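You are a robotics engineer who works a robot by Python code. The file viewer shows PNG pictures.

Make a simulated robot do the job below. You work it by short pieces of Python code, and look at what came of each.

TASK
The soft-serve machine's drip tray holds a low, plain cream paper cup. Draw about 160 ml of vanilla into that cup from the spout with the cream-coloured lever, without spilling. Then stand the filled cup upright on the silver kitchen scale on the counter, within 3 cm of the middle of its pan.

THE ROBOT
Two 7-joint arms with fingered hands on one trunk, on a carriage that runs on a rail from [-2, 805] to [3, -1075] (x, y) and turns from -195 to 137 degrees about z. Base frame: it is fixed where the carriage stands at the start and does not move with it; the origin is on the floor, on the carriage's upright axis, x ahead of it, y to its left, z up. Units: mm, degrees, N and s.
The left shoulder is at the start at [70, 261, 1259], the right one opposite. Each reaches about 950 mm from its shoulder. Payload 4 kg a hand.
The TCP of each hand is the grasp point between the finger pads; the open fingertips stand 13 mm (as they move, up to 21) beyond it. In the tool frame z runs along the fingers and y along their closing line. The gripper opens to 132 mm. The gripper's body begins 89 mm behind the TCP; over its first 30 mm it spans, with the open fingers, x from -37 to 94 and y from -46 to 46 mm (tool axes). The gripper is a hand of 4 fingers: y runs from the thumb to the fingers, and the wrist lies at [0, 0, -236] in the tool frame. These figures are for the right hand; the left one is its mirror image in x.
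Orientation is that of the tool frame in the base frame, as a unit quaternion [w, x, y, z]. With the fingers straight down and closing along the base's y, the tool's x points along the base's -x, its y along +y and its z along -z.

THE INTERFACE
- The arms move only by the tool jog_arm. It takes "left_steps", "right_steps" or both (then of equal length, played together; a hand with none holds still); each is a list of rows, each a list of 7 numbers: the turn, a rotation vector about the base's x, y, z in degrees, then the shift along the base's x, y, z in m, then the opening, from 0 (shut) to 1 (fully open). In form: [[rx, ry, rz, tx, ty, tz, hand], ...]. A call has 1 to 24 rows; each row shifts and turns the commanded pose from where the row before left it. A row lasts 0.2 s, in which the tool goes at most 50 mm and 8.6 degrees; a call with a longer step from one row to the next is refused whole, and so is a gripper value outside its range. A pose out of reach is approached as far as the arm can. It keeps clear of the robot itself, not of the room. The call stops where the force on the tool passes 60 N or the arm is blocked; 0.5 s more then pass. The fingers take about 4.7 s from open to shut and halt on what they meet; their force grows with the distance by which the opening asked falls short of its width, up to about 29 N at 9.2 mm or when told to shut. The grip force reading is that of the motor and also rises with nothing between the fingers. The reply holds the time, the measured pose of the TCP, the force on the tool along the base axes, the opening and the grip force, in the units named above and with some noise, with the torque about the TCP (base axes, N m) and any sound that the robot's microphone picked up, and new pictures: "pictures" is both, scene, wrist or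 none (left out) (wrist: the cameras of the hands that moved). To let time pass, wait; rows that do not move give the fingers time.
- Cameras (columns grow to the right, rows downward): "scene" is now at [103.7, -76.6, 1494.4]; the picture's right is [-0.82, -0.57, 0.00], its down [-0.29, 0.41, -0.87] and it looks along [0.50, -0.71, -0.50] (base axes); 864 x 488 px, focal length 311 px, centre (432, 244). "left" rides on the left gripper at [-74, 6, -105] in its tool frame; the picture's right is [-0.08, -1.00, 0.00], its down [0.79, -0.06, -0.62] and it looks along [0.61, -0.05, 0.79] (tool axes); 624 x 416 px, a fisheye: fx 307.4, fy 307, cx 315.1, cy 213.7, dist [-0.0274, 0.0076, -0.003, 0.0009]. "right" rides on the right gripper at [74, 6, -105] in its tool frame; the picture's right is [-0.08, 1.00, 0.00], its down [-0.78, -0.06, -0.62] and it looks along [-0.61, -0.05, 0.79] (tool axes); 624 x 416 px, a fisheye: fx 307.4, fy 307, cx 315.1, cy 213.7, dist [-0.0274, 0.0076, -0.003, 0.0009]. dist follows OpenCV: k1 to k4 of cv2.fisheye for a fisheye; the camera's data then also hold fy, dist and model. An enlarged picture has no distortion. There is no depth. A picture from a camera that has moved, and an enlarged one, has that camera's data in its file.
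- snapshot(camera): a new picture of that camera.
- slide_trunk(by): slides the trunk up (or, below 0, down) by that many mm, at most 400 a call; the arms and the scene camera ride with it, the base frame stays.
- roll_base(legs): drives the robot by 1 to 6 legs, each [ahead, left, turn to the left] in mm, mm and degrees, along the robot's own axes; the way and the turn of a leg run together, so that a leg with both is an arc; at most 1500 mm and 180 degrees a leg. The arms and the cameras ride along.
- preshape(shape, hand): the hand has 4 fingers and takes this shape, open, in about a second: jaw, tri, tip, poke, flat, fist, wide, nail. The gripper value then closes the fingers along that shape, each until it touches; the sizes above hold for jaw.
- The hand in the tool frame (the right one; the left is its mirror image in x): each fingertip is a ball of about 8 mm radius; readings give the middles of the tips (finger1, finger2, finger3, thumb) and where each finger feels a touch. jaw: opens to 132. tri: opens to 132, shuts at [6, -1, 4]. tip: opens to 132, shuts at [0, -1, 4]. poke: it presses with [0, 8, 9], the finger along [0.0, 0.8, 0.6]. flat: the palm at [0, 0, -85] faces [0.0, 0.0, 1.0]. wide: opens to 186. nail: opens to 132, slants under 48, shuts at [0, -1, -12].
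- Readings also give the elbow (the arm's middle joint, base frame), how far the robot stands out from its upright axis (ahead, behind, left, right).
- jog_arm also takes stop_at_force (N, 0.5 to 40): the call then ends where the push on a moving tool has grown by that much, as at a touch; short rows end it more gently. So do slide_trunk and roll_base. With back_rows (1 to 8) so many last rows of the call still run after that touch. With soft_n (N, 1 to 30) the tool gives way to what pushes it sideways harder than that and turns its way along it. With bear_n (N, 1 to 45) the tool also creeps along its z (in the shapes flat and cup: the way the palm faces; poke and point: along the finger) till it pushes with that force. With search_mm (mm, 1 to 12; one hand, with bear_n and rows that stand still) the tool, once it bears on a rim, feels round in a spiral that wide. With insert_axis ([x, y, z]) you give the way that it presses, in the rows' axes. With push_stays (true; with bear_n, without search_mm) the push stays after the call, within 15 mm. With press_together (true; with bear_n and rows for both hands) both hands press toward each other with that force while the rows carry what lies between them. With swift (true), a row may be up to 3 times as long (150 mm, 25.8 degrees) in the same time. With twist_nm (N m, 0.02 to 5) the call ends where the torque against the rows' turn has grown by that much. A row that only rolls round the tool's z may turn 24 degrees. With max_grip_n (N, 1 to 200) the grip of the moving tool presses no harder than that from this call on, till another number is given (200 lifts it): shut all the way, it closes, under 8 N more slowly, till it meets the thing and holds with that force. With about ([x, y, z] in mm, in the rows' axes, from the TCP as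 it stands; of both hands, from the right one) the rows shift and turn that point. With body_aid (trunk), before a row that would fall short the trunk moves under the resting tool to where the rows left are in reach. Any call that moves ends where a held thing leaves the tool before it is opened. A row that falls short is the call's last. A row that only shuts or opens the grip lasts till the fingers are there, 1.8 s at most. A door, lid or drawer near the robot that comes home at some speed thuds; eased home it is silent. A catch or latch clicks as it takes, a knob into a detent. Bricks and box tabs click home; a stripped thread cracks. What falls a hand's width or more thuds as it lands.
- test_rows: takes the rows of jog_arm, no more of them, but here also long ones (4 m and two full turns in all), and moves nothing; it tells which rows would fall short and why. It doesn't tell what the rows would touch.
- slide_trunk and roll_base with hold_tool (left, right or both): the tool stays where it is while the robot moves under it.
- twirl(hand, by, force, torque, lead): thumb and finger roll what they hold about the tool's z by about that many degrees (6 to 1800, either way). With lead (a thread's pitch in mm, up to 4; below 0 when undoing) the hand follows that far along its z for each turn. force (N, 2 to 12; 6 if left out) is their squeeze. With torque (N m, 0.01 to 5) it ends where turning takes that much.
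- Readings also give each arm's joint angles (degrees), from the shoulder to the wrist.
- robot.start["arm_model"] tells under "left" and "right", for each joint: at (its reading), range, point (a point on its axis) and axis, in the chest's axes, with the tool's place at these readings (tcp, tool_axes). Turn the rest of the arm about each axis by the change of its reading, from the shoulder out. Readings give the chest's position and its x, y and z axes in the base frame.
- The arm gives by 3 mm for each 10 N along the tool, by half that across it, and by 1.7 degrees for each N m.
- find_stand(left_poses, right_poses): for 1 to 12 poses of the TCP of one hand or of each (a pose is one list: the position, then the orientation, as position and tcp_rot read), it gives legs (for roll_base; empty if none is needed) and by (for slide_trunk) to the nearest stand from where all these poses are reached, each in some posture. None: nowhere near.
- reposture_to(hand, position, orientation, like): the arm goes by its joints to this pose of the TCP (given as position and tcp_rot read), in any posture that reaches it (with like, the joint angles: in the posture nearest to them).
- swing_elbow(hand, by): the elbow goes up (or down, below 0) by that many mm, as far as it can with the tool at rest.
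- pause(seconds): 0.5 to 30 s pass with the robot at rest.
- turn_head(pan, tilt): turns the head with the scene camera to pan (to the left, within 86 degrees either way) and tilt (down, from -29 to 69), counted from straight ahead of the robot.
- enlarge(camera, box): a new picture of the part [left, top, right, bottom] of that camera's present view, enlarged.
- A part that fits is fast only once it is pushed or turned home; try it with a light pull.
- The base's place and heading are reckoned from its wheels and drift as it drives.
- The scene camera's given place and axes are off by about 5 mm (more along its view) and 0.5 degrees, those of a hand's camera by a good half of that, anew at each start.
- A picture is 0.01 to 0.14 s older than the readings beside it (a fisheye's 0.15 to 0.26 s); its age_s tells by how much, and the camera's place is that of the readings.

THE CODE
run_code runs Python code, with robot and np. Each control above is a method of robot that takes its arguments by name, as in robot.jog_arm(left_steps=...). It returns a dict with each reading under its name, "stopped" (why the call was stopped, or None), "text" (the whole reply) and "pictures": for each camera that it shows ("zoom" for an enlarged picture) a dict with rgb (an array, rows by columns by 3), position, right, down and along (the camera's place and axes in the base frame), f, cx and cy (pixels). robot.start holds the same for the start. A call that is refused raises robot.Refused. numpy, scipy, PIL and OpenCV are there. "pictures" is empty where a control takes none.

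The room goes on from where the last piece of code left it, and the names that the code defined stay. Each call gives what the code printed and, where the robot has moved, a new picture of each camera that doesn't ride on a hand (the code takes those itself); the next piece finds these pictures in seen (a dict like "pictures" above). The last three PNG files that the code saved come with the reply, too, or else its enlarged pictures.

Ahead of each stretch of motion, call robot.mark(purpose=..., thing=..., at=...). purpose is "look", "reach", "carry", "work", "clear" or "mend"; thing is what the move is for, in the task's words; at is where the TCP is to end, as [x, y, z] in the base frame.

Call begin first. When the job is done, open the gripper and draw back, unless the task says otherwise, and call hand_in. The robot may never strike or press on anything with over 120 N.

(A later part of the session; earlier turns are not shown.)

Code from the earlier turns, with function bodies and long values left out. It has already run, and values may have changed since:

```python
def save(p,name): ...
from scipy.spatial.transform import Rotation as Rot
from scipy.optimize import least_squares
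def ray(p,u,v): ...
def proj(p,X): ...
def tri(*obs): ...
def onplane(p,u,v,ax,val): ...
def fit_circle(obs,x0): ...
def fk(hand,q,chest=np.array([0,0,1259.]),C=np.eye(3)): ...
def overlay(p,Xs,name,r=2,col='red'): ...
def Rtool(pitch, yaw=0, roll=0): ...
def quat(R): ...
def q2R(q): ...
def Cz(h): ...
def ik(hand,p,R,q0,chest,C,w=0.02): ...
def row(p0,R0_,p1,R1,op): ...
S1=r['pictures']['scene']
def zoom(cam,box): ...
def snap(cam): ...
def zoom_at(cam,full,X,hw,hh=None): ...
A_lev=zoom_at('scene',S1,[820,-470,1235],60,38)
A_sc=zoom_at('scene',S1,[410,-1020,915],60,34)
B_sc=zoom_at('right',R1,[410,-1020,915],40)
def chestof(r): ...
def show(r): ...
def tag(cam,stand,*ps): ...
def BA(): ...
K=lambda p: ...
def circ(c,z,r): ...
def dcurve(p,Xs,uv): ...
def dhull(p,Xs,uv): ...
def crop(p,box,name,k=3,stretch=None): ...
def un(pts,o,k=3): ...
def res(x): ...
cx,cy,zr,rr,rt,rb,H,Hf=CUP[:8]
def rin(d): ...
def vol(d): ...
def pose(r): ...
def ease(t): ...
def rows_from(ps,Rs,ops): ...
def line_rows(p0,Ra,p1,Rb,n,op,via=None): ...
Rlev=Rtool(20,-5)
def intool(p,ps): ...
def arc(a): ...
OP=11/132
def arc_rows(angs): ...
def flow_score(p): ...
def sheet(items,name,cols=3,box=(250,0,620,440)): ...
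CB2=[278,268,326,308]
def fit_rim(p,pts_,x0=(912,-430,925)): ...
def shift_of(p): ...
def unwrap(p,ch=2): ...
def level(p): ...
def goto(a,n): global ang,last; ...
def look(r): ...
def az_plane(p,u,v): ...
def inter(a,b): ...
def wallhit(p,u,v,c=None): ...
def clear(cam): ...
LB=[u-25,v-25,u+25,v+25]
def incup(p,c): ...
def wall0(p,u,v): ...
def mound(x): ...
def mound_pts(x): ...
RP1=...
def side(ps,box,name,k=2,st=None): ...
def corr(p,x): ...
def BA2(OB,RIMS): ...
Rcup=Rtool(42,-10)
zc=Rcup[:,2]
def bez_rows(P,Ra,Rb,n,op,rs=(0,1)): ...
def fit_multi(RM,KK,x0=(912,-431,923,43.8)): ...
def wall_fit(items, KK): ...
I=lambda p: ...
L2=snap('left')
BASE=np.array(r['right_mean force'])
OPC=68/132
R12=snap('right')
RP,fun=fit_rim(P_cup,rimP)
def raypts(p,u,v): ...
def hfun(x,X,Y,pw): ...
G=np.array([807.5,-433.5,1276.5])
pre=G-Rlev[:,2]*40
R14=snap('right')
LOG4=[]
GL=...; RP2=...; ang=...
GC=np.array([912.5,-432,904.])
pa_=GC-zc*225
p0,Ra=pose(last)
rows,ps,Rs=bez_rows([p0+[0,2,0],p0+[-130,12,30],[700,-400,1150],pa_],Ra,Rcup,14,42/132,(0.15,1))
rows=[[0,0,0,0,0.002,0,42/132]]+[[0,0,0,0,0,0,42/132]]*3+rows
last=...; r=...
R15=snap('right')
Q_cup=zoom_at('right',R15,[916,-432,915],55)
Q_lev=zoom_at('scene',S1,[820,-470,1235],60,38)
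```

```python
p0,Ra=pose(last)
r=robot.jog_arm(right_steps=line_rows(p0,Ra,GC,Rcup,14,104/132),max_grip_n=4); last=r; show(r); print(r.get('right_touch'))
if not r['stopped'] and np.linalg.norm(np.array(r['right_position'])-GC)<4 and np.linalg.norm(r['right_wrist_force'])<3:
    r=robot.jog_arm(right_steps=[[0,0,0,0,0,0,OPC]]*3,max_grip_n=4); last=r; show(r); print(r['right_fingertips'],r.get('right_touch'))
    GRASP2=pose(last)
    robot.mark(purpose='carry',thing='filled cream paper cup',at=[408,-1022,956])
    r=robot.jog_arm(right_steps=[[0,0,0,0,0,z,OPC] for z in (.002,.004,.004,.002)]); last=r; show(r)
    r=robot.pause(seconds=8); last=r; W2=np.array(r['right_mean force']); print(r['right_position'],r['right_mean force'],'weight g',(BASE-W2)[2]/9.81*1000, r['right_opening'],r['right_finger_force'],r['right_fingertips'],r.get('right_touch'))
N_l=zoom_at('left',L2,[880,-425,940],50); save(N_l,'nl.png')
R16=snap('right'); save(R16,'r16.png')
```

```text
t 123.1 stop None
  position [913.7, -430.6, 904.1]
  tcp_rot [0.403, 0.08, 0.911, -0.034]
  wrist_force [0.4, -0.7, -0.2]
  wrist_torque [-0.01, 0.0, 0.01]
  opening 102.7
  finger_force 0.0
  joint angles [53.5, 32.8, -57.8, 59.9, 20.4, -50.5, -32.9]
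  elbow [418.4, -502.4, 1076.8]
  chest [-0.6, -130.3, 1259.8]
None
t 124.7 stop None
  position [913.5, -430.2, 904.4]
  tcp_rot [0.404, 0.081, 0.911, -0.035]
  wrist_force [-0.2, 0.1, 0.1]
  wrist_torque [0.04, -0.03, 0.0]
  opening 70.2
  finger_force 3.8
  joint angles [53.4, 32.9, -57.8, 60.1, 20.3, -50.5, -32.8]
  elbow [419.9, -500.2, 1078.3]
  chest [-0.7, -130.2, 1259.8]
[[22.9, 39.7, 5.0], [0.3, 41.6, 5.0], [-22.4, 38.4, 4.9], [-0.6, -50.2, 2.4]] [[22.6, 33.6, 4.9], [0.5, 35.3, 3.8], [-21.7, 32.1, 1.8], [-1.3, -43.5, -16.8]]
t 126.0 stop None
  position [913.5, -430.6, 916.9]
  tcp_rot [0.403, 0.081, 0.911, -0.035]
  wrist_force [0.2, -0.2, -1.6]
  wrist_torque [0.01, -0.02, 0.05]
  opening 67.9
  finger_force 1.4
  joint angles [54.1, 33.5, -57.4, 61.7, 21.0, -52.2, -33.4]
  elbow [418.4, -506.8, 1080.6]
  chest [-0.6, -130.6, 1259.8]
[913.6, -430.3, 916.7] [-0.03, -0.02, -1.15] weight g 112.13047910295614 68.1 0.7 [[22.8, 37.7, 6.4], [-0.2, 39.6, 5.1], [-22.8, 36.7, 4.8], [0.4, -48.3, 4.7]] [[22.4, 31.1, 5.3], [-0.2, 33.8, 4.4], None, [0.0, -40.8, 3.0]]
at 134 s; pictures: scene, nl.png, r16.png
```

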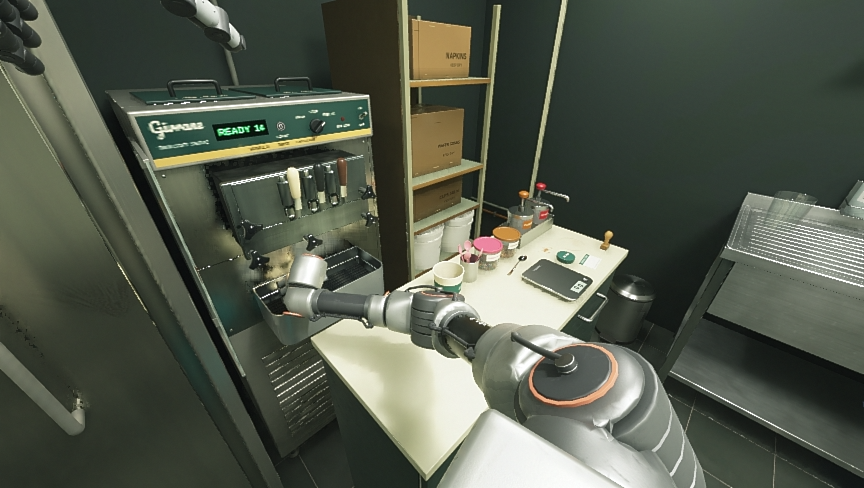

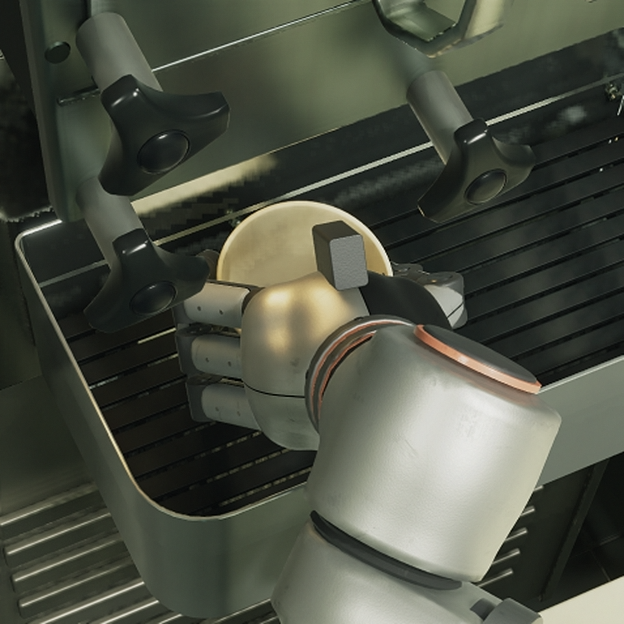

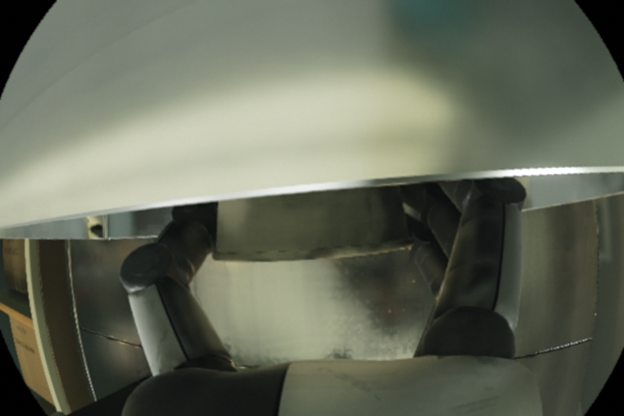

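```python
for i in range(2):
    r=robot.pause(seconds=10); last=r; print(r['time'],r['right_mean force'],r['left_mean force'], r['right_opening'],r['right_finger_force'],r.get('right_touch'))
R17=snap('right'); side([R12,R16,R17],[180,160,460,300],'slip.png',2)
# scale pan outline
eA=[(215,183),(305,120),(400,118),(660,228),(690,283),(600,385),(520,385),(240,250)]
eB=[(200,162),(380,184),(440,235),(520,470),(490,506),(340,490),(295,455),(172,205)]
for KK in (I,K):
  for z in (912,917):
    for p,e in ((A_sc,eA),(B_sc,eB)):
        X=np.array([onplane(KK(p),u,v,2,z)[:2] for u,v in e]); print(z,X.round(0).tolist())
```

```text
144.0 [0.07, 0.04, -1.21] [-0.06, -0.04, 0.04] 68.1 1.1 [[22.0, 31.6, 4.3], [-0.4, 33.8, 3.6], None, [-0.3, -40.6, 3.3]]
154.0 [-0.01, 0.05, -1.16] [-0.04, -0.02, -0.09] 68.1 1.1 [[22.0, 30.9, 5.1], [-0.2, 32.8, 3.9], None, [0.4, -40.0, 3.6]]
912 [[502.0, -996.0], [500.0, -1074.0], [469.0, -1107.0], [345.0, -1106.0], [319.0, -1074.0], [318.0, -980.0], [340.0, -957.0], [467.0, -958.0]]
912 [[314.0, -1077.0], [314.0, -979.0], [336.0, -955.0], [467.0, -956.0], [493.0, -985.0], [493.0, -1084.0], [472.0, -1104.0], [337.0, -1105.0]]
917 [[499.0, -989.0], [497.0, -1066.0], [466.0, -1100.0], [343.0, -1098.0], [318.0, -1067.0], [316.0, -973.0], [338.0, -951.0], [464.0, -952.0]]
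917 [[314.0, -1073.0], [314.0, -976.0], [335.0, -951.0], [465.0, -952.0], [491.0, -981.0], [491.0, -1080.0], [471.0, -1099.0], [336.0, -1100.0]]
912 [[498.0, -995.0], [496.0, -1072.0], [465.0, -1106.0], [341.0, -1105.0], [315.0, -1074.0], [314.0, -980.0], [336.0, -957.0], [463.0, -957.0]]
912 [[314.0, -1076.0], [314.0, -978.0], [336.0, -954.0], [467.0, -955.0], [494.0, -984.0], [493.0, -1083.0], [473.0, -1103.0], [337.0, -1104.0]]
917 [[495.0, -988.0], [493.0, -1064.0], [462.0, -1098.0], [339.0, -1097.0], [314.0, -1066.0], [312.0, -973.0], [335.0, -950.0], [460.0, -950.0]]
917 [[314.0, -1072.0], [314.0, -975.0], [335.0, -950.0], [466.0, -951.0], [492.0, -981.0], [492.0, -1079.0], [471.0, -1098.0], [336.0, -1099.0]]
at 154 s; pictures: scene, slip.png
```

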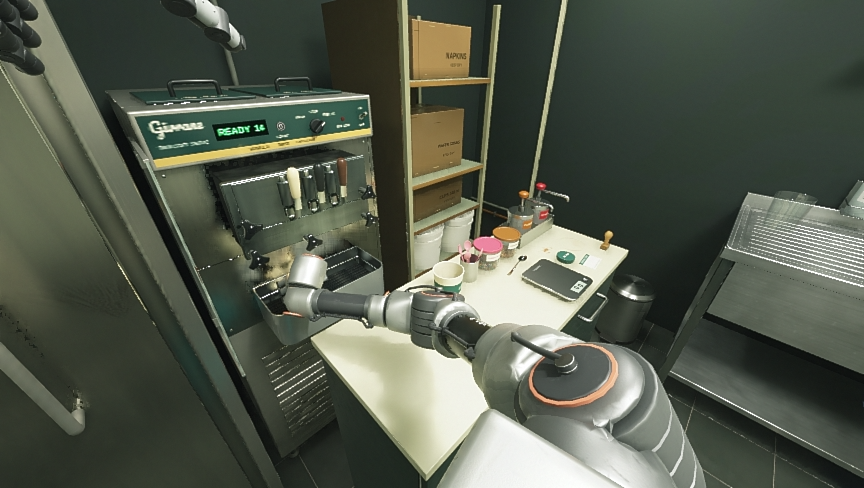

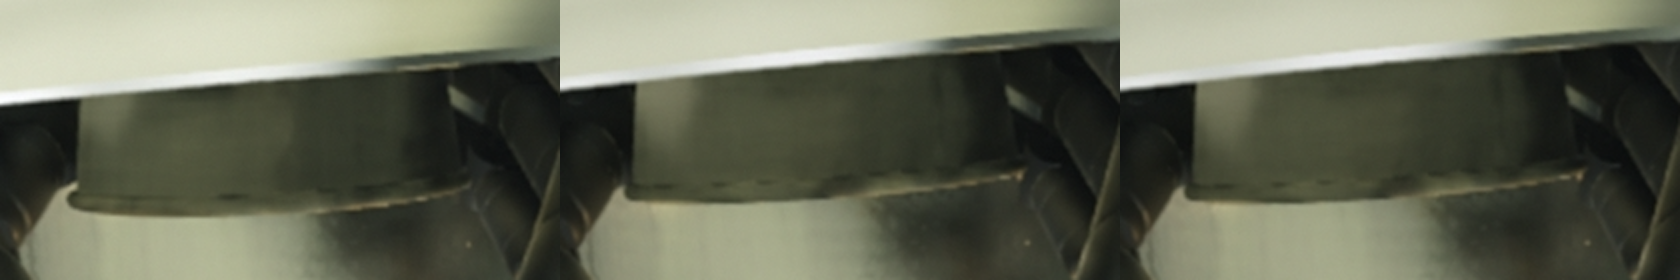

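```python
from scipy.interpolate import PchipInterpolator
def spl_rows(W,Ra,Rb,n,op,easing=True):
    W=np.array(W,float); L=np.r_[0,np.cumsum(np.linalg.norm(np.diff(W,axis=0),axis=1))]
    ts=np.linspace(0,1,n+1); ts=ease(ts) if easing else ts
    ps=PchipInterpolator(L,W)(ts*L[-1]); rv=Rot.from_matrix(Rb@Ra.T).as_rotvec()
    Rs=[Rot.from_rotvec(rv*t).as_matrix()@Ra for t in ts]
    return rows_from(ps,Rs,[op]*n),ps
p0,Ra=pose(last)
rows,ps=spl_rows([p0,(903,-425,933),(885,-415,956),(873,-408,976),(852,-405,985),(815,-404,989)],Ra,Ra,14,OPC,False)
Rsc=Cz(-35)@Ra; SC=np.array([409,-1028,985.])-Rsc[:,2]*[3,3,0]
rows2,ps2,_=bez_rows([ps[-1],(560,-400,1060),(450,-850,1130),SC],Ra,Rsc,10,OPC)
print(robot.test_rows(right_steps=rows+rows2)['text'])
r=robot.jog_arm(right_steps=rows,stop_at_force=4); last=r; show(r); print(r.get('right_touch'))
R18=snap('right'); save(R18,'r18.png'); N_l=zoom_at('left',L2,[830,-410,990],70); save(N_l,'nl.png')
```

```text
every row is in reach
right fingertips at the last pose, as now bent (base frame): [[426.0, -992.0, 963.0], [438.0, -1001.0, 981.0], [446.0, -1014.0, 998.0], [374.0, -1063.0, 981.0]]
t 159.9 stop None
  position [813.6, -404.3, 987.2]
  tcp_rot [0.404, 0.08, 0.911, -0.035]
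  wrist_force [-0.7, 0.2, -1.1]
  wrist_torque [0.01, -0.02, 0.0]
  opening 68.1
  finger_force 1.0
  joint angles [48.3, 45.4, -54.5, 96.3, 19.9, -73.0, -24.5]
  elbow [377.0, -578.0, 1084.6]
  chest [-0.5, -131.5, 1257.1]
[[22.1, 31.6, 5.3], [0.4, 33.7, 3.9], None, [-0.2, -39.5, 2.7]]
at 160 s; pictures: scene, r18.png, nl.png
```

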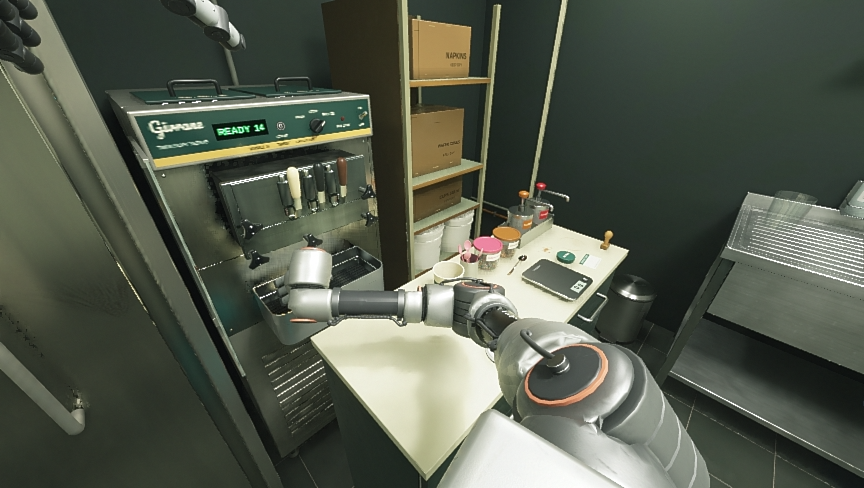

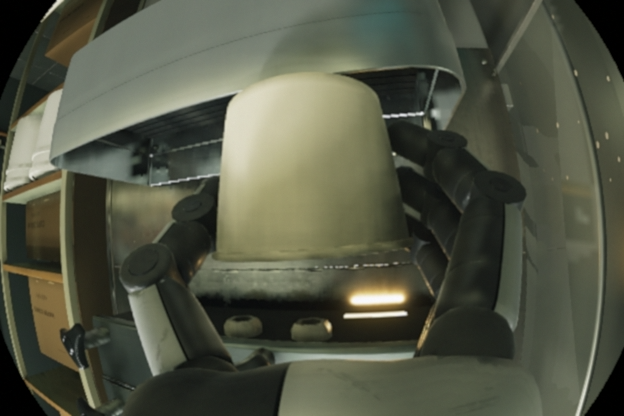

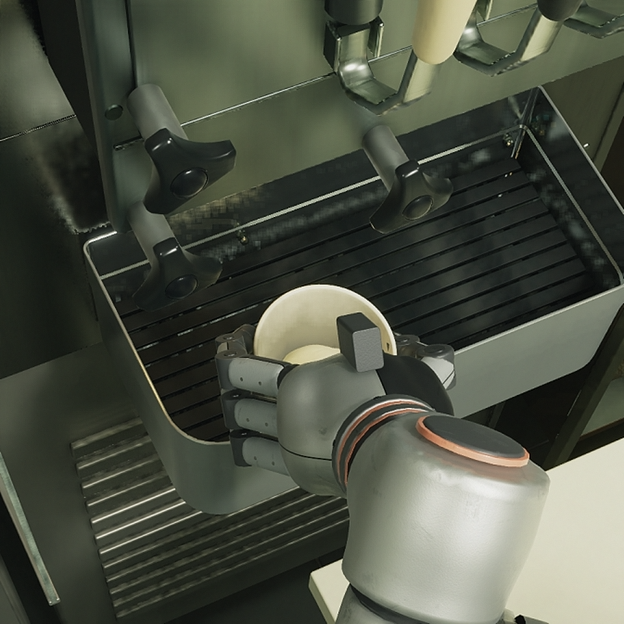

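```python
from math import comb
p0,Ra=pose(last)
P=np.array([p0,(560,-400,1060),(440,-850,1130),SC]); tt=np.linspace(0,1,400)
c=sum(comb(3,i)*(tt**i*(1-tt)**(3-i))[:,None]*P[i] for i in range(4)); L=np.r_[0,np.cumsum(np.linalg.norm(np.diff(c,axis=0),axis=1))]
k=np.arange(24)+.5; v=ease(np.clip(np.minimum(k,24-k)/6,0,1)); ts=np.r_[0,np.cumsum(v)]/v.sum()
ps=np.stack([np.interp(ts*L[-1],L,c[:,j]) for j in range(3)],1); Rs=[Cz(-35*t)@Ra for t in ts]
rows=rows_from(ps,Rs,[OPC]*24); print(L[-1],np.linalg.norm(np.diff(ps,axis=0),axis=1).max())
t=robot.test_rows(right_steps=rows)['text']; print(t)
if t.startswith('every'):
    robot.mark(purpose='carry',thing='filled cream paper cup',at=[407,-1026,955])
    r=robot.jog_arm(right_steps=rows); last=r; show(r); print(r.get('right_touch'))
    R19=snap('right'); save(R19,'r19.png'); S5=snap('scene'); L3=snap('left')
    U_s=zoom_at('scene',S5,[407,-1028,950],70,45); U_l=zoom_at('left',L3,[407,-1028,950],40); save(U_s,'us.png'); save(U_l,'ul.png')
    tag('r',1,R19); tag('s',1,U_s); tag('l',1,U_l)
```

```text
820.9554690676305 45.60254224784529
every row is in reach
right fingertips at the last pose, as now bent (base frame): [[427.0, -992.0, 965.0], [439.0, -1001.0, 983.0], [448.0, -1014.0, 1000.0], [376.0, -1063.0, 983.0]]
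t 165.1 stop None
  position [407.6, -1028.4, 985.3]
  tcp_rot [0.376, 0.349, 0.845, -0.153]
  wrist_force [-0.4, -0.2, -1.7]
  wrist_torque [0.02, -0.01, 0.02]
  opening 68.1
  finger_force 1.0
  joint angles [58.4, 117.4, -109.7, 86.2, 7.9, -8.5, 24.1]
  elbow [49.3, -737.0, 1326.8]
  chest [-1.1, -131.4, 1259.1]
[[21.1, 31.8, 5.3], [1.0, 32.7, 3.6], None, [0.2, -40.6, 2.9]]
at 165 s; pictures: scene, r19.png, us.png, ul.png
```

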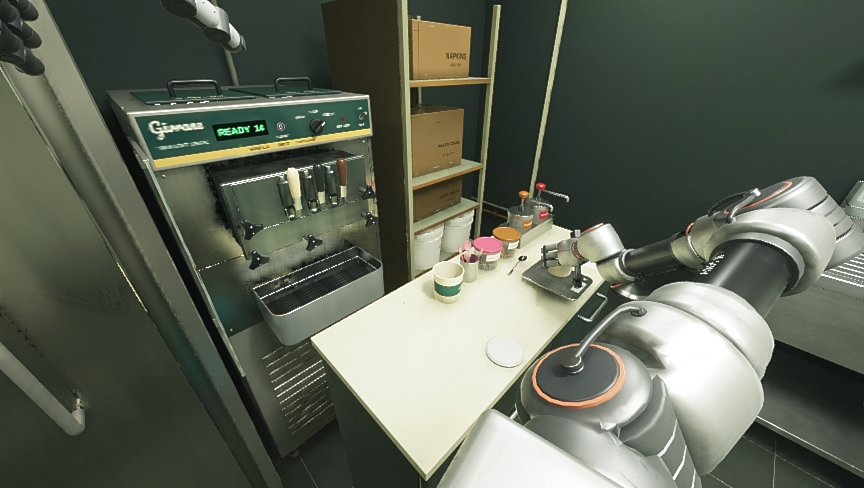

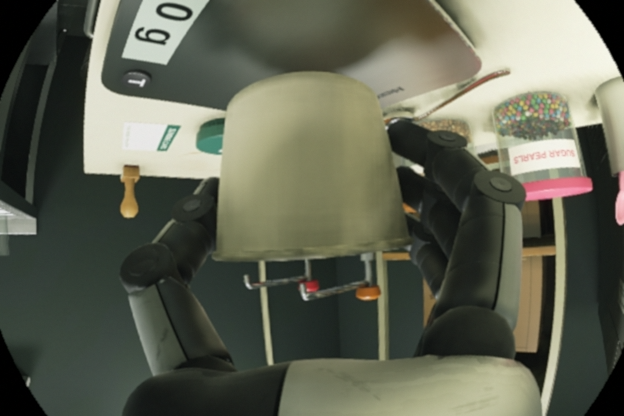

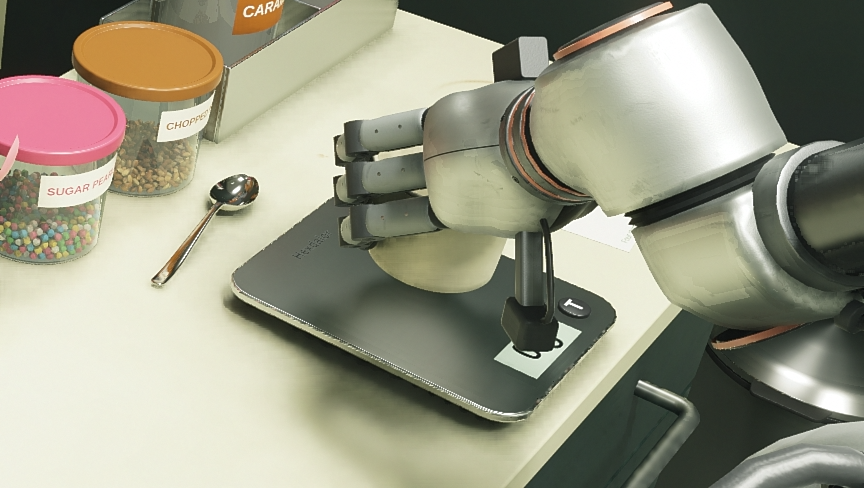

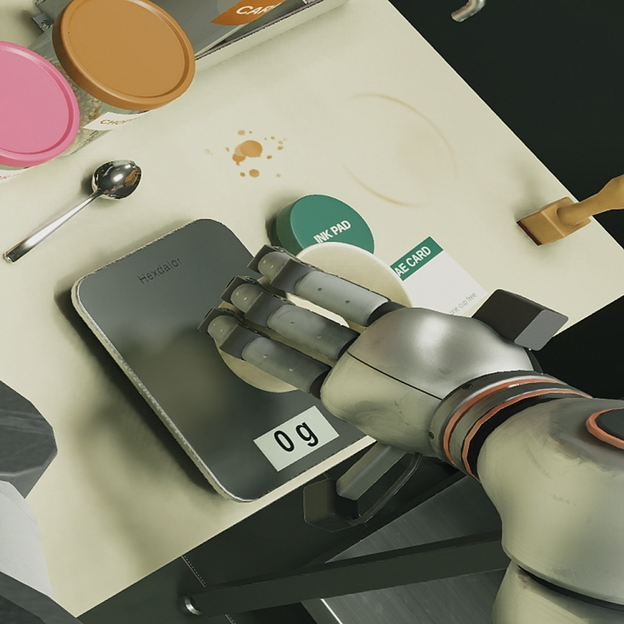

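```python
for KK in (I,K):
    print('T',tri((KK(R19),138,79),(KK(A_sc),648,250),(KK(B_sc),213,208)))
    print('d1',tri((KK(R19),167,66),(KK(A_sc),602,263),(KK(B_sc),260,236),(KK(U_l),316,405)))
    print('d2',tri((KK(R19),122,57),(KK(A_sc),659,284),(KK(B_sc),238,186),(KK(U_l),340,436)))
    print('edges',[onplane(KK(R19),u,v,2,914) for u,v in [(108,40),(170,101),(440,88),(460,35)]])
p0,Ra=pose(last)
print(robot.test_rows(right_steps=[[0,0,0,0,0,-.034,OPC],[0,0,0,*map(float,-Ra[:,2]*.13+[0,0,.03]),OPC]])['text'])
```

```text
T (array([  337.2, -1071.8,   922.5]), [1.7, 1.7, 2.6])
d1 (array([  344.5, -1041.4,   931.3]), [2.0, 4.9, 3.1, 3.1])
d2 (array([  322.1, -1041.9,   930.9]), [4.4, 3.4, 2.9, 4.4])
edges [array([  318.2, -1055.6,   914. ]), array([  366.9, -1110. ,   914. ]), array([ 497.4, -998.4,  914. ]), array([ 449. , -962.8,  914. ])]
T (array([  335.9, -1073.4,   920.5]), [2.0, 1.3, 0.8])
d1 (array([  347.8, -1056.8,   917.8]), [3.4, 2.7, 1.4, 1.2])
d2 (array([  324.1, -1056.9,   917.7]), [2.8, 1.6, 1.3, 0.8])
edges [array([  316.7, -1054.1,   914. ]), array([  365.7, -1109. ,   914. ]), array([ 497.6, -996.9,  914. ]), array([ 448.3, -960.9,  914. ])]
every row is in reach
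right fingertips at the last pose, as now bent (base frame): [[359.0, -924.0, 1048.0], [370.0, -934.0, 1066.0], [379.0, -946.0, 1083.0], [307.0, -996.0, 1066.0]]
at 165 s; pictures: scene
```

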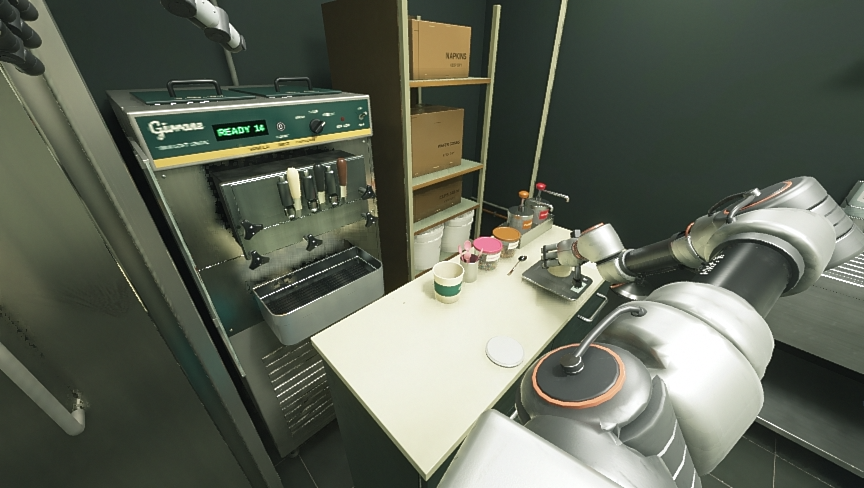

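```python
p0,Ra=pose(last)
rows=[[0,0,0,-.0003,.001,-z,OPC] for z in (.003,.005,.005,.005,.003)]+[[0,0,0,0,0,-.001,OPC]]*10
r=robot.jog_arm(right_steps=rows,stop_at_force=1.5); last=r; show(r); print(r.get('right_touch'))
U2=zoom_at('left',L3,[407,-1028,950],40); save(U2,'ul.png'); R20=snap('right'); save(R20,'r20.png')
```

```text
t 168.4 stop None
  position [407.8, -1021.0, 954.7]
  tcp_rot [0.376, 0.349, 0.845, -0.153]
  wrist_force [-0.3, 0.0, -1.7]
  wrist_torque [0.03, -0.01, 0.01]
  opening 68.1
  finger_force 1.2
  joint angles [67.2, 116.1, -117.3, 85.1, 4.1, -10.2, 24.7]
  elbow [46.3, -739.4, 1301.3]
  chest [-0.9, -131.2, 1259.1]
[[22.5, 30.6, 5.5], [1.2, 32.7, 3.5], None, [-0.8, -39.8, 2.5]]
at 168 s; pictures: scene, ul.png, r20.png
```

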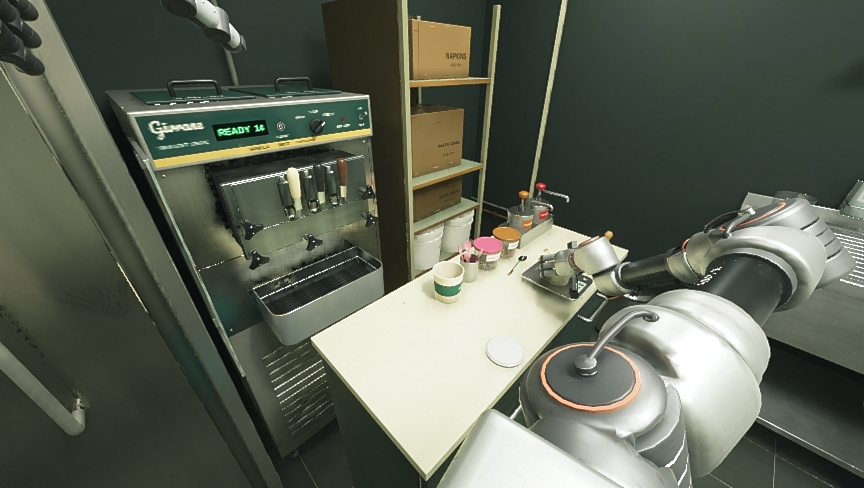

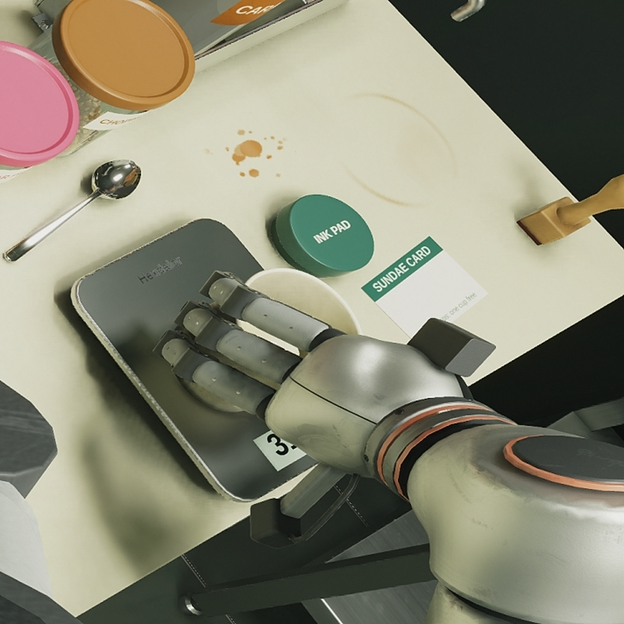

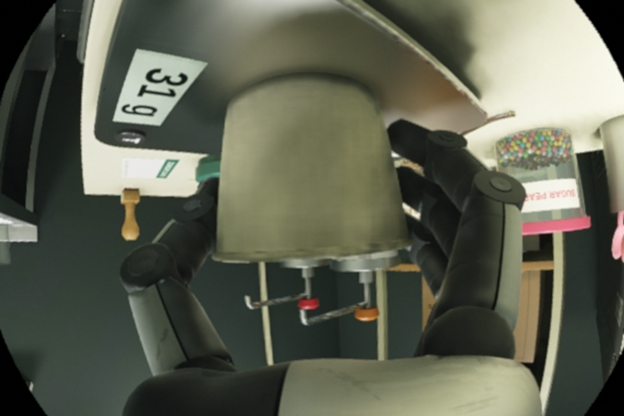

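```python
r=robot.jog_arm(right_steps=[[0,0,0,0,0,-0.0012,OPC]]); last=r
robot.mark(purpose='clear',thing='filled cream paper cup',at=[380,-880,1140])
r=robot.jog_arm(right_steps=[[0,0,0,0,0,0,112/132]]*2); last=r; show(r); print(r.get('right_touch'))
p0,Ra=pose(last)
rows,ps,_=bez_rows([p0,p0-Ra[:,2]*150+[0,0,10],(380,-880,1140)],Ra,Ra,10,1.0)
t=robot.test_rows(right_steps=rows)['text']; print(t)
if r['right_opening']>104 and t.startswith('every'):
    r=robot.jog_arm(right_steps=rows); last=r; show(r)
R21=snap('right'); save(R21,'r21.png')
V_l=zoom_at('left',L3,[407,-1028,940],36); V_s=zoom_at('scene',S5,[407,-1028,940],55,35); save(V_l,'vl.png'); save(V_s,'vs.png')
tag('r',1,R21); tag('s',1,V_s); tag('l',1,V_l)
```

```text
t 170.6 stop None
  position [407.4, -1020.5, 953.6]
  tcp_rot [0.376, 0.349, 0.845, -0.155]
  wrist_force [0.1, 0.5, 0.2]
  wrist_torque [0.01, 0.02, 0.01]
  opening 112.1
  finger_force 0.0
  joint angles [67.6, 115.9, -117.6, 84.9, 4.0, -10.3, 24.8]
  elbow [47.5, -740.5, 1300.2]
  chest [-0.9, -131.0, 1259.1]
None
every row is in reach
right fingertips at the last pose, as now bent (base frame): [[416.0, -827.0, 1120.0], [427.0, -839.0, 1136.0], [439.0, -850.0, 1153.0], [336.0, -929.0, 1137.0]]
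t 173.1 stop None
  position [379.4, -879.8, 1141.0]
  tcp_rot [0.375, 0.349, 0.844, -0.155]
  wrist_force [-0.3, 1.4, 0.1]
  wrist_torque [0.0, 0.04, -0.01]
  opening 131.8
  finger_force 0.1
  joint angles [34.4, 144.4, -87.3, 123.7, 14.6, -17.3, 29.6]
  elbow [4.1, -646.5, 1493.4]
  chest [-1.1, -131.0, 1259.1]
at 173 s; pictures: scene, r21.png, vl.png, vs.png
```

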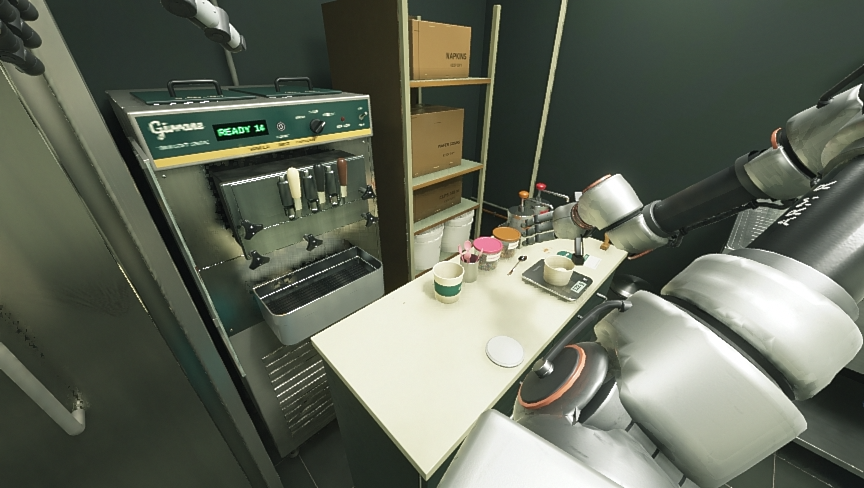

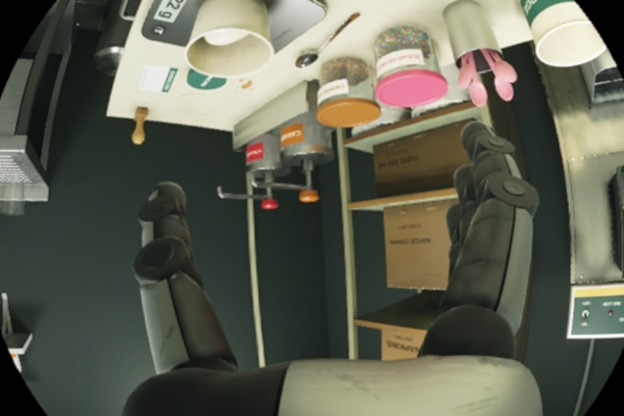

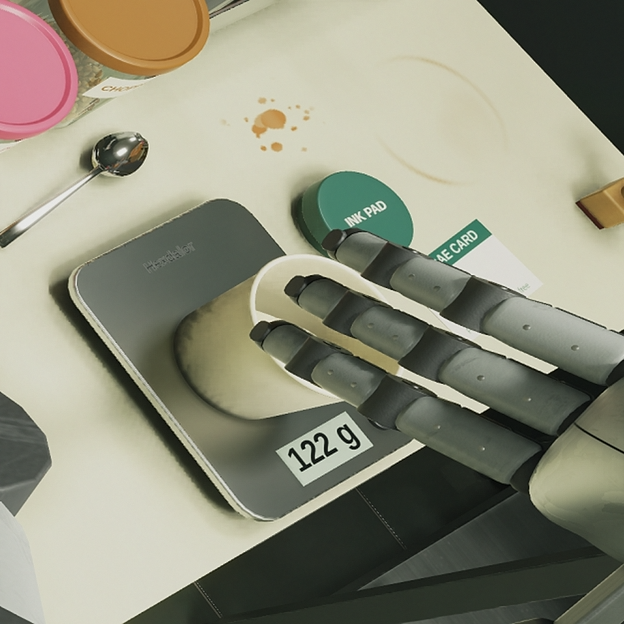

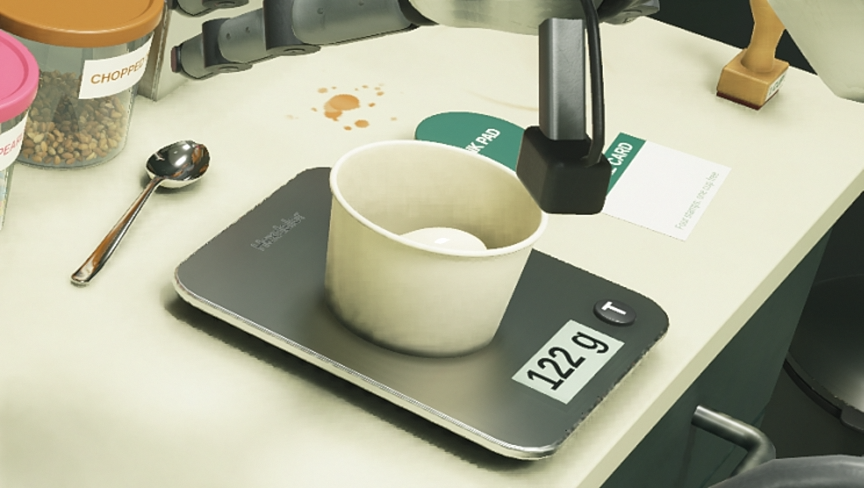

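```python
kv=K(V_s)
B=np.array([onplane(kv,u,v,2,915)[:2] for u,v in [(326,295),(345,327),(385,348),(435,357),(475,351),(493,340)]])
c_=least_squares(lambda x: np.hypot(*(B-x).T)-rb,[408,-1025]); 
E=np.array([onplane(kv,u,v,2,915)[:2] for u,v in [(200,246),(280,186),(560,260),(635,293),(650,348),(575,428),(480,436),(220,307)]])
mid=np.array([(E[[0,1],0].mean()+E[[4,5],0].mean())/2,(E[[2,3],1].mean()+E[[6,7],1].mean())/2])
print('cup',c_.x,c_.fun,'pan middle',mid,'offset',np.linalg.norm(c_.x-mid))
W_m=zoom('scene',[130,85,420,350]); save(W_m,'wm.png')
W_t=zoom('left',[220,20,440,240]); save(W_t,'wt.png')
```

```text
cup [  400.8 -1014.5] [-0.6  0.5  0.2 -0.3 -0.4  0.2] pan middle [  402.5 -1024.8] offset 10.374604585480403
at 173 s; pictures: wm.png, wt.png
```

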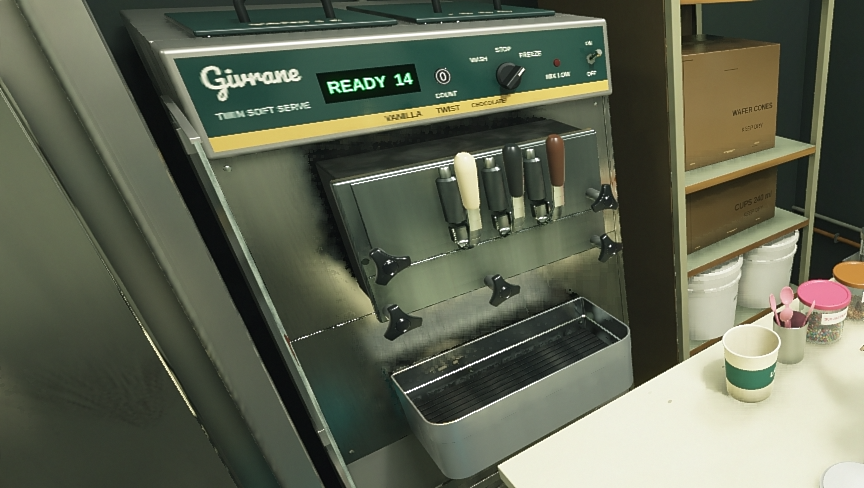

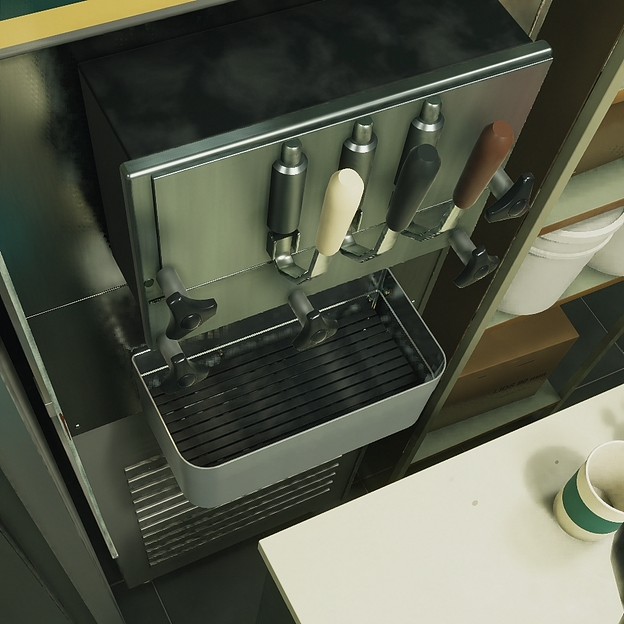

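Request:
hand_in()

```text
Handed in.
```

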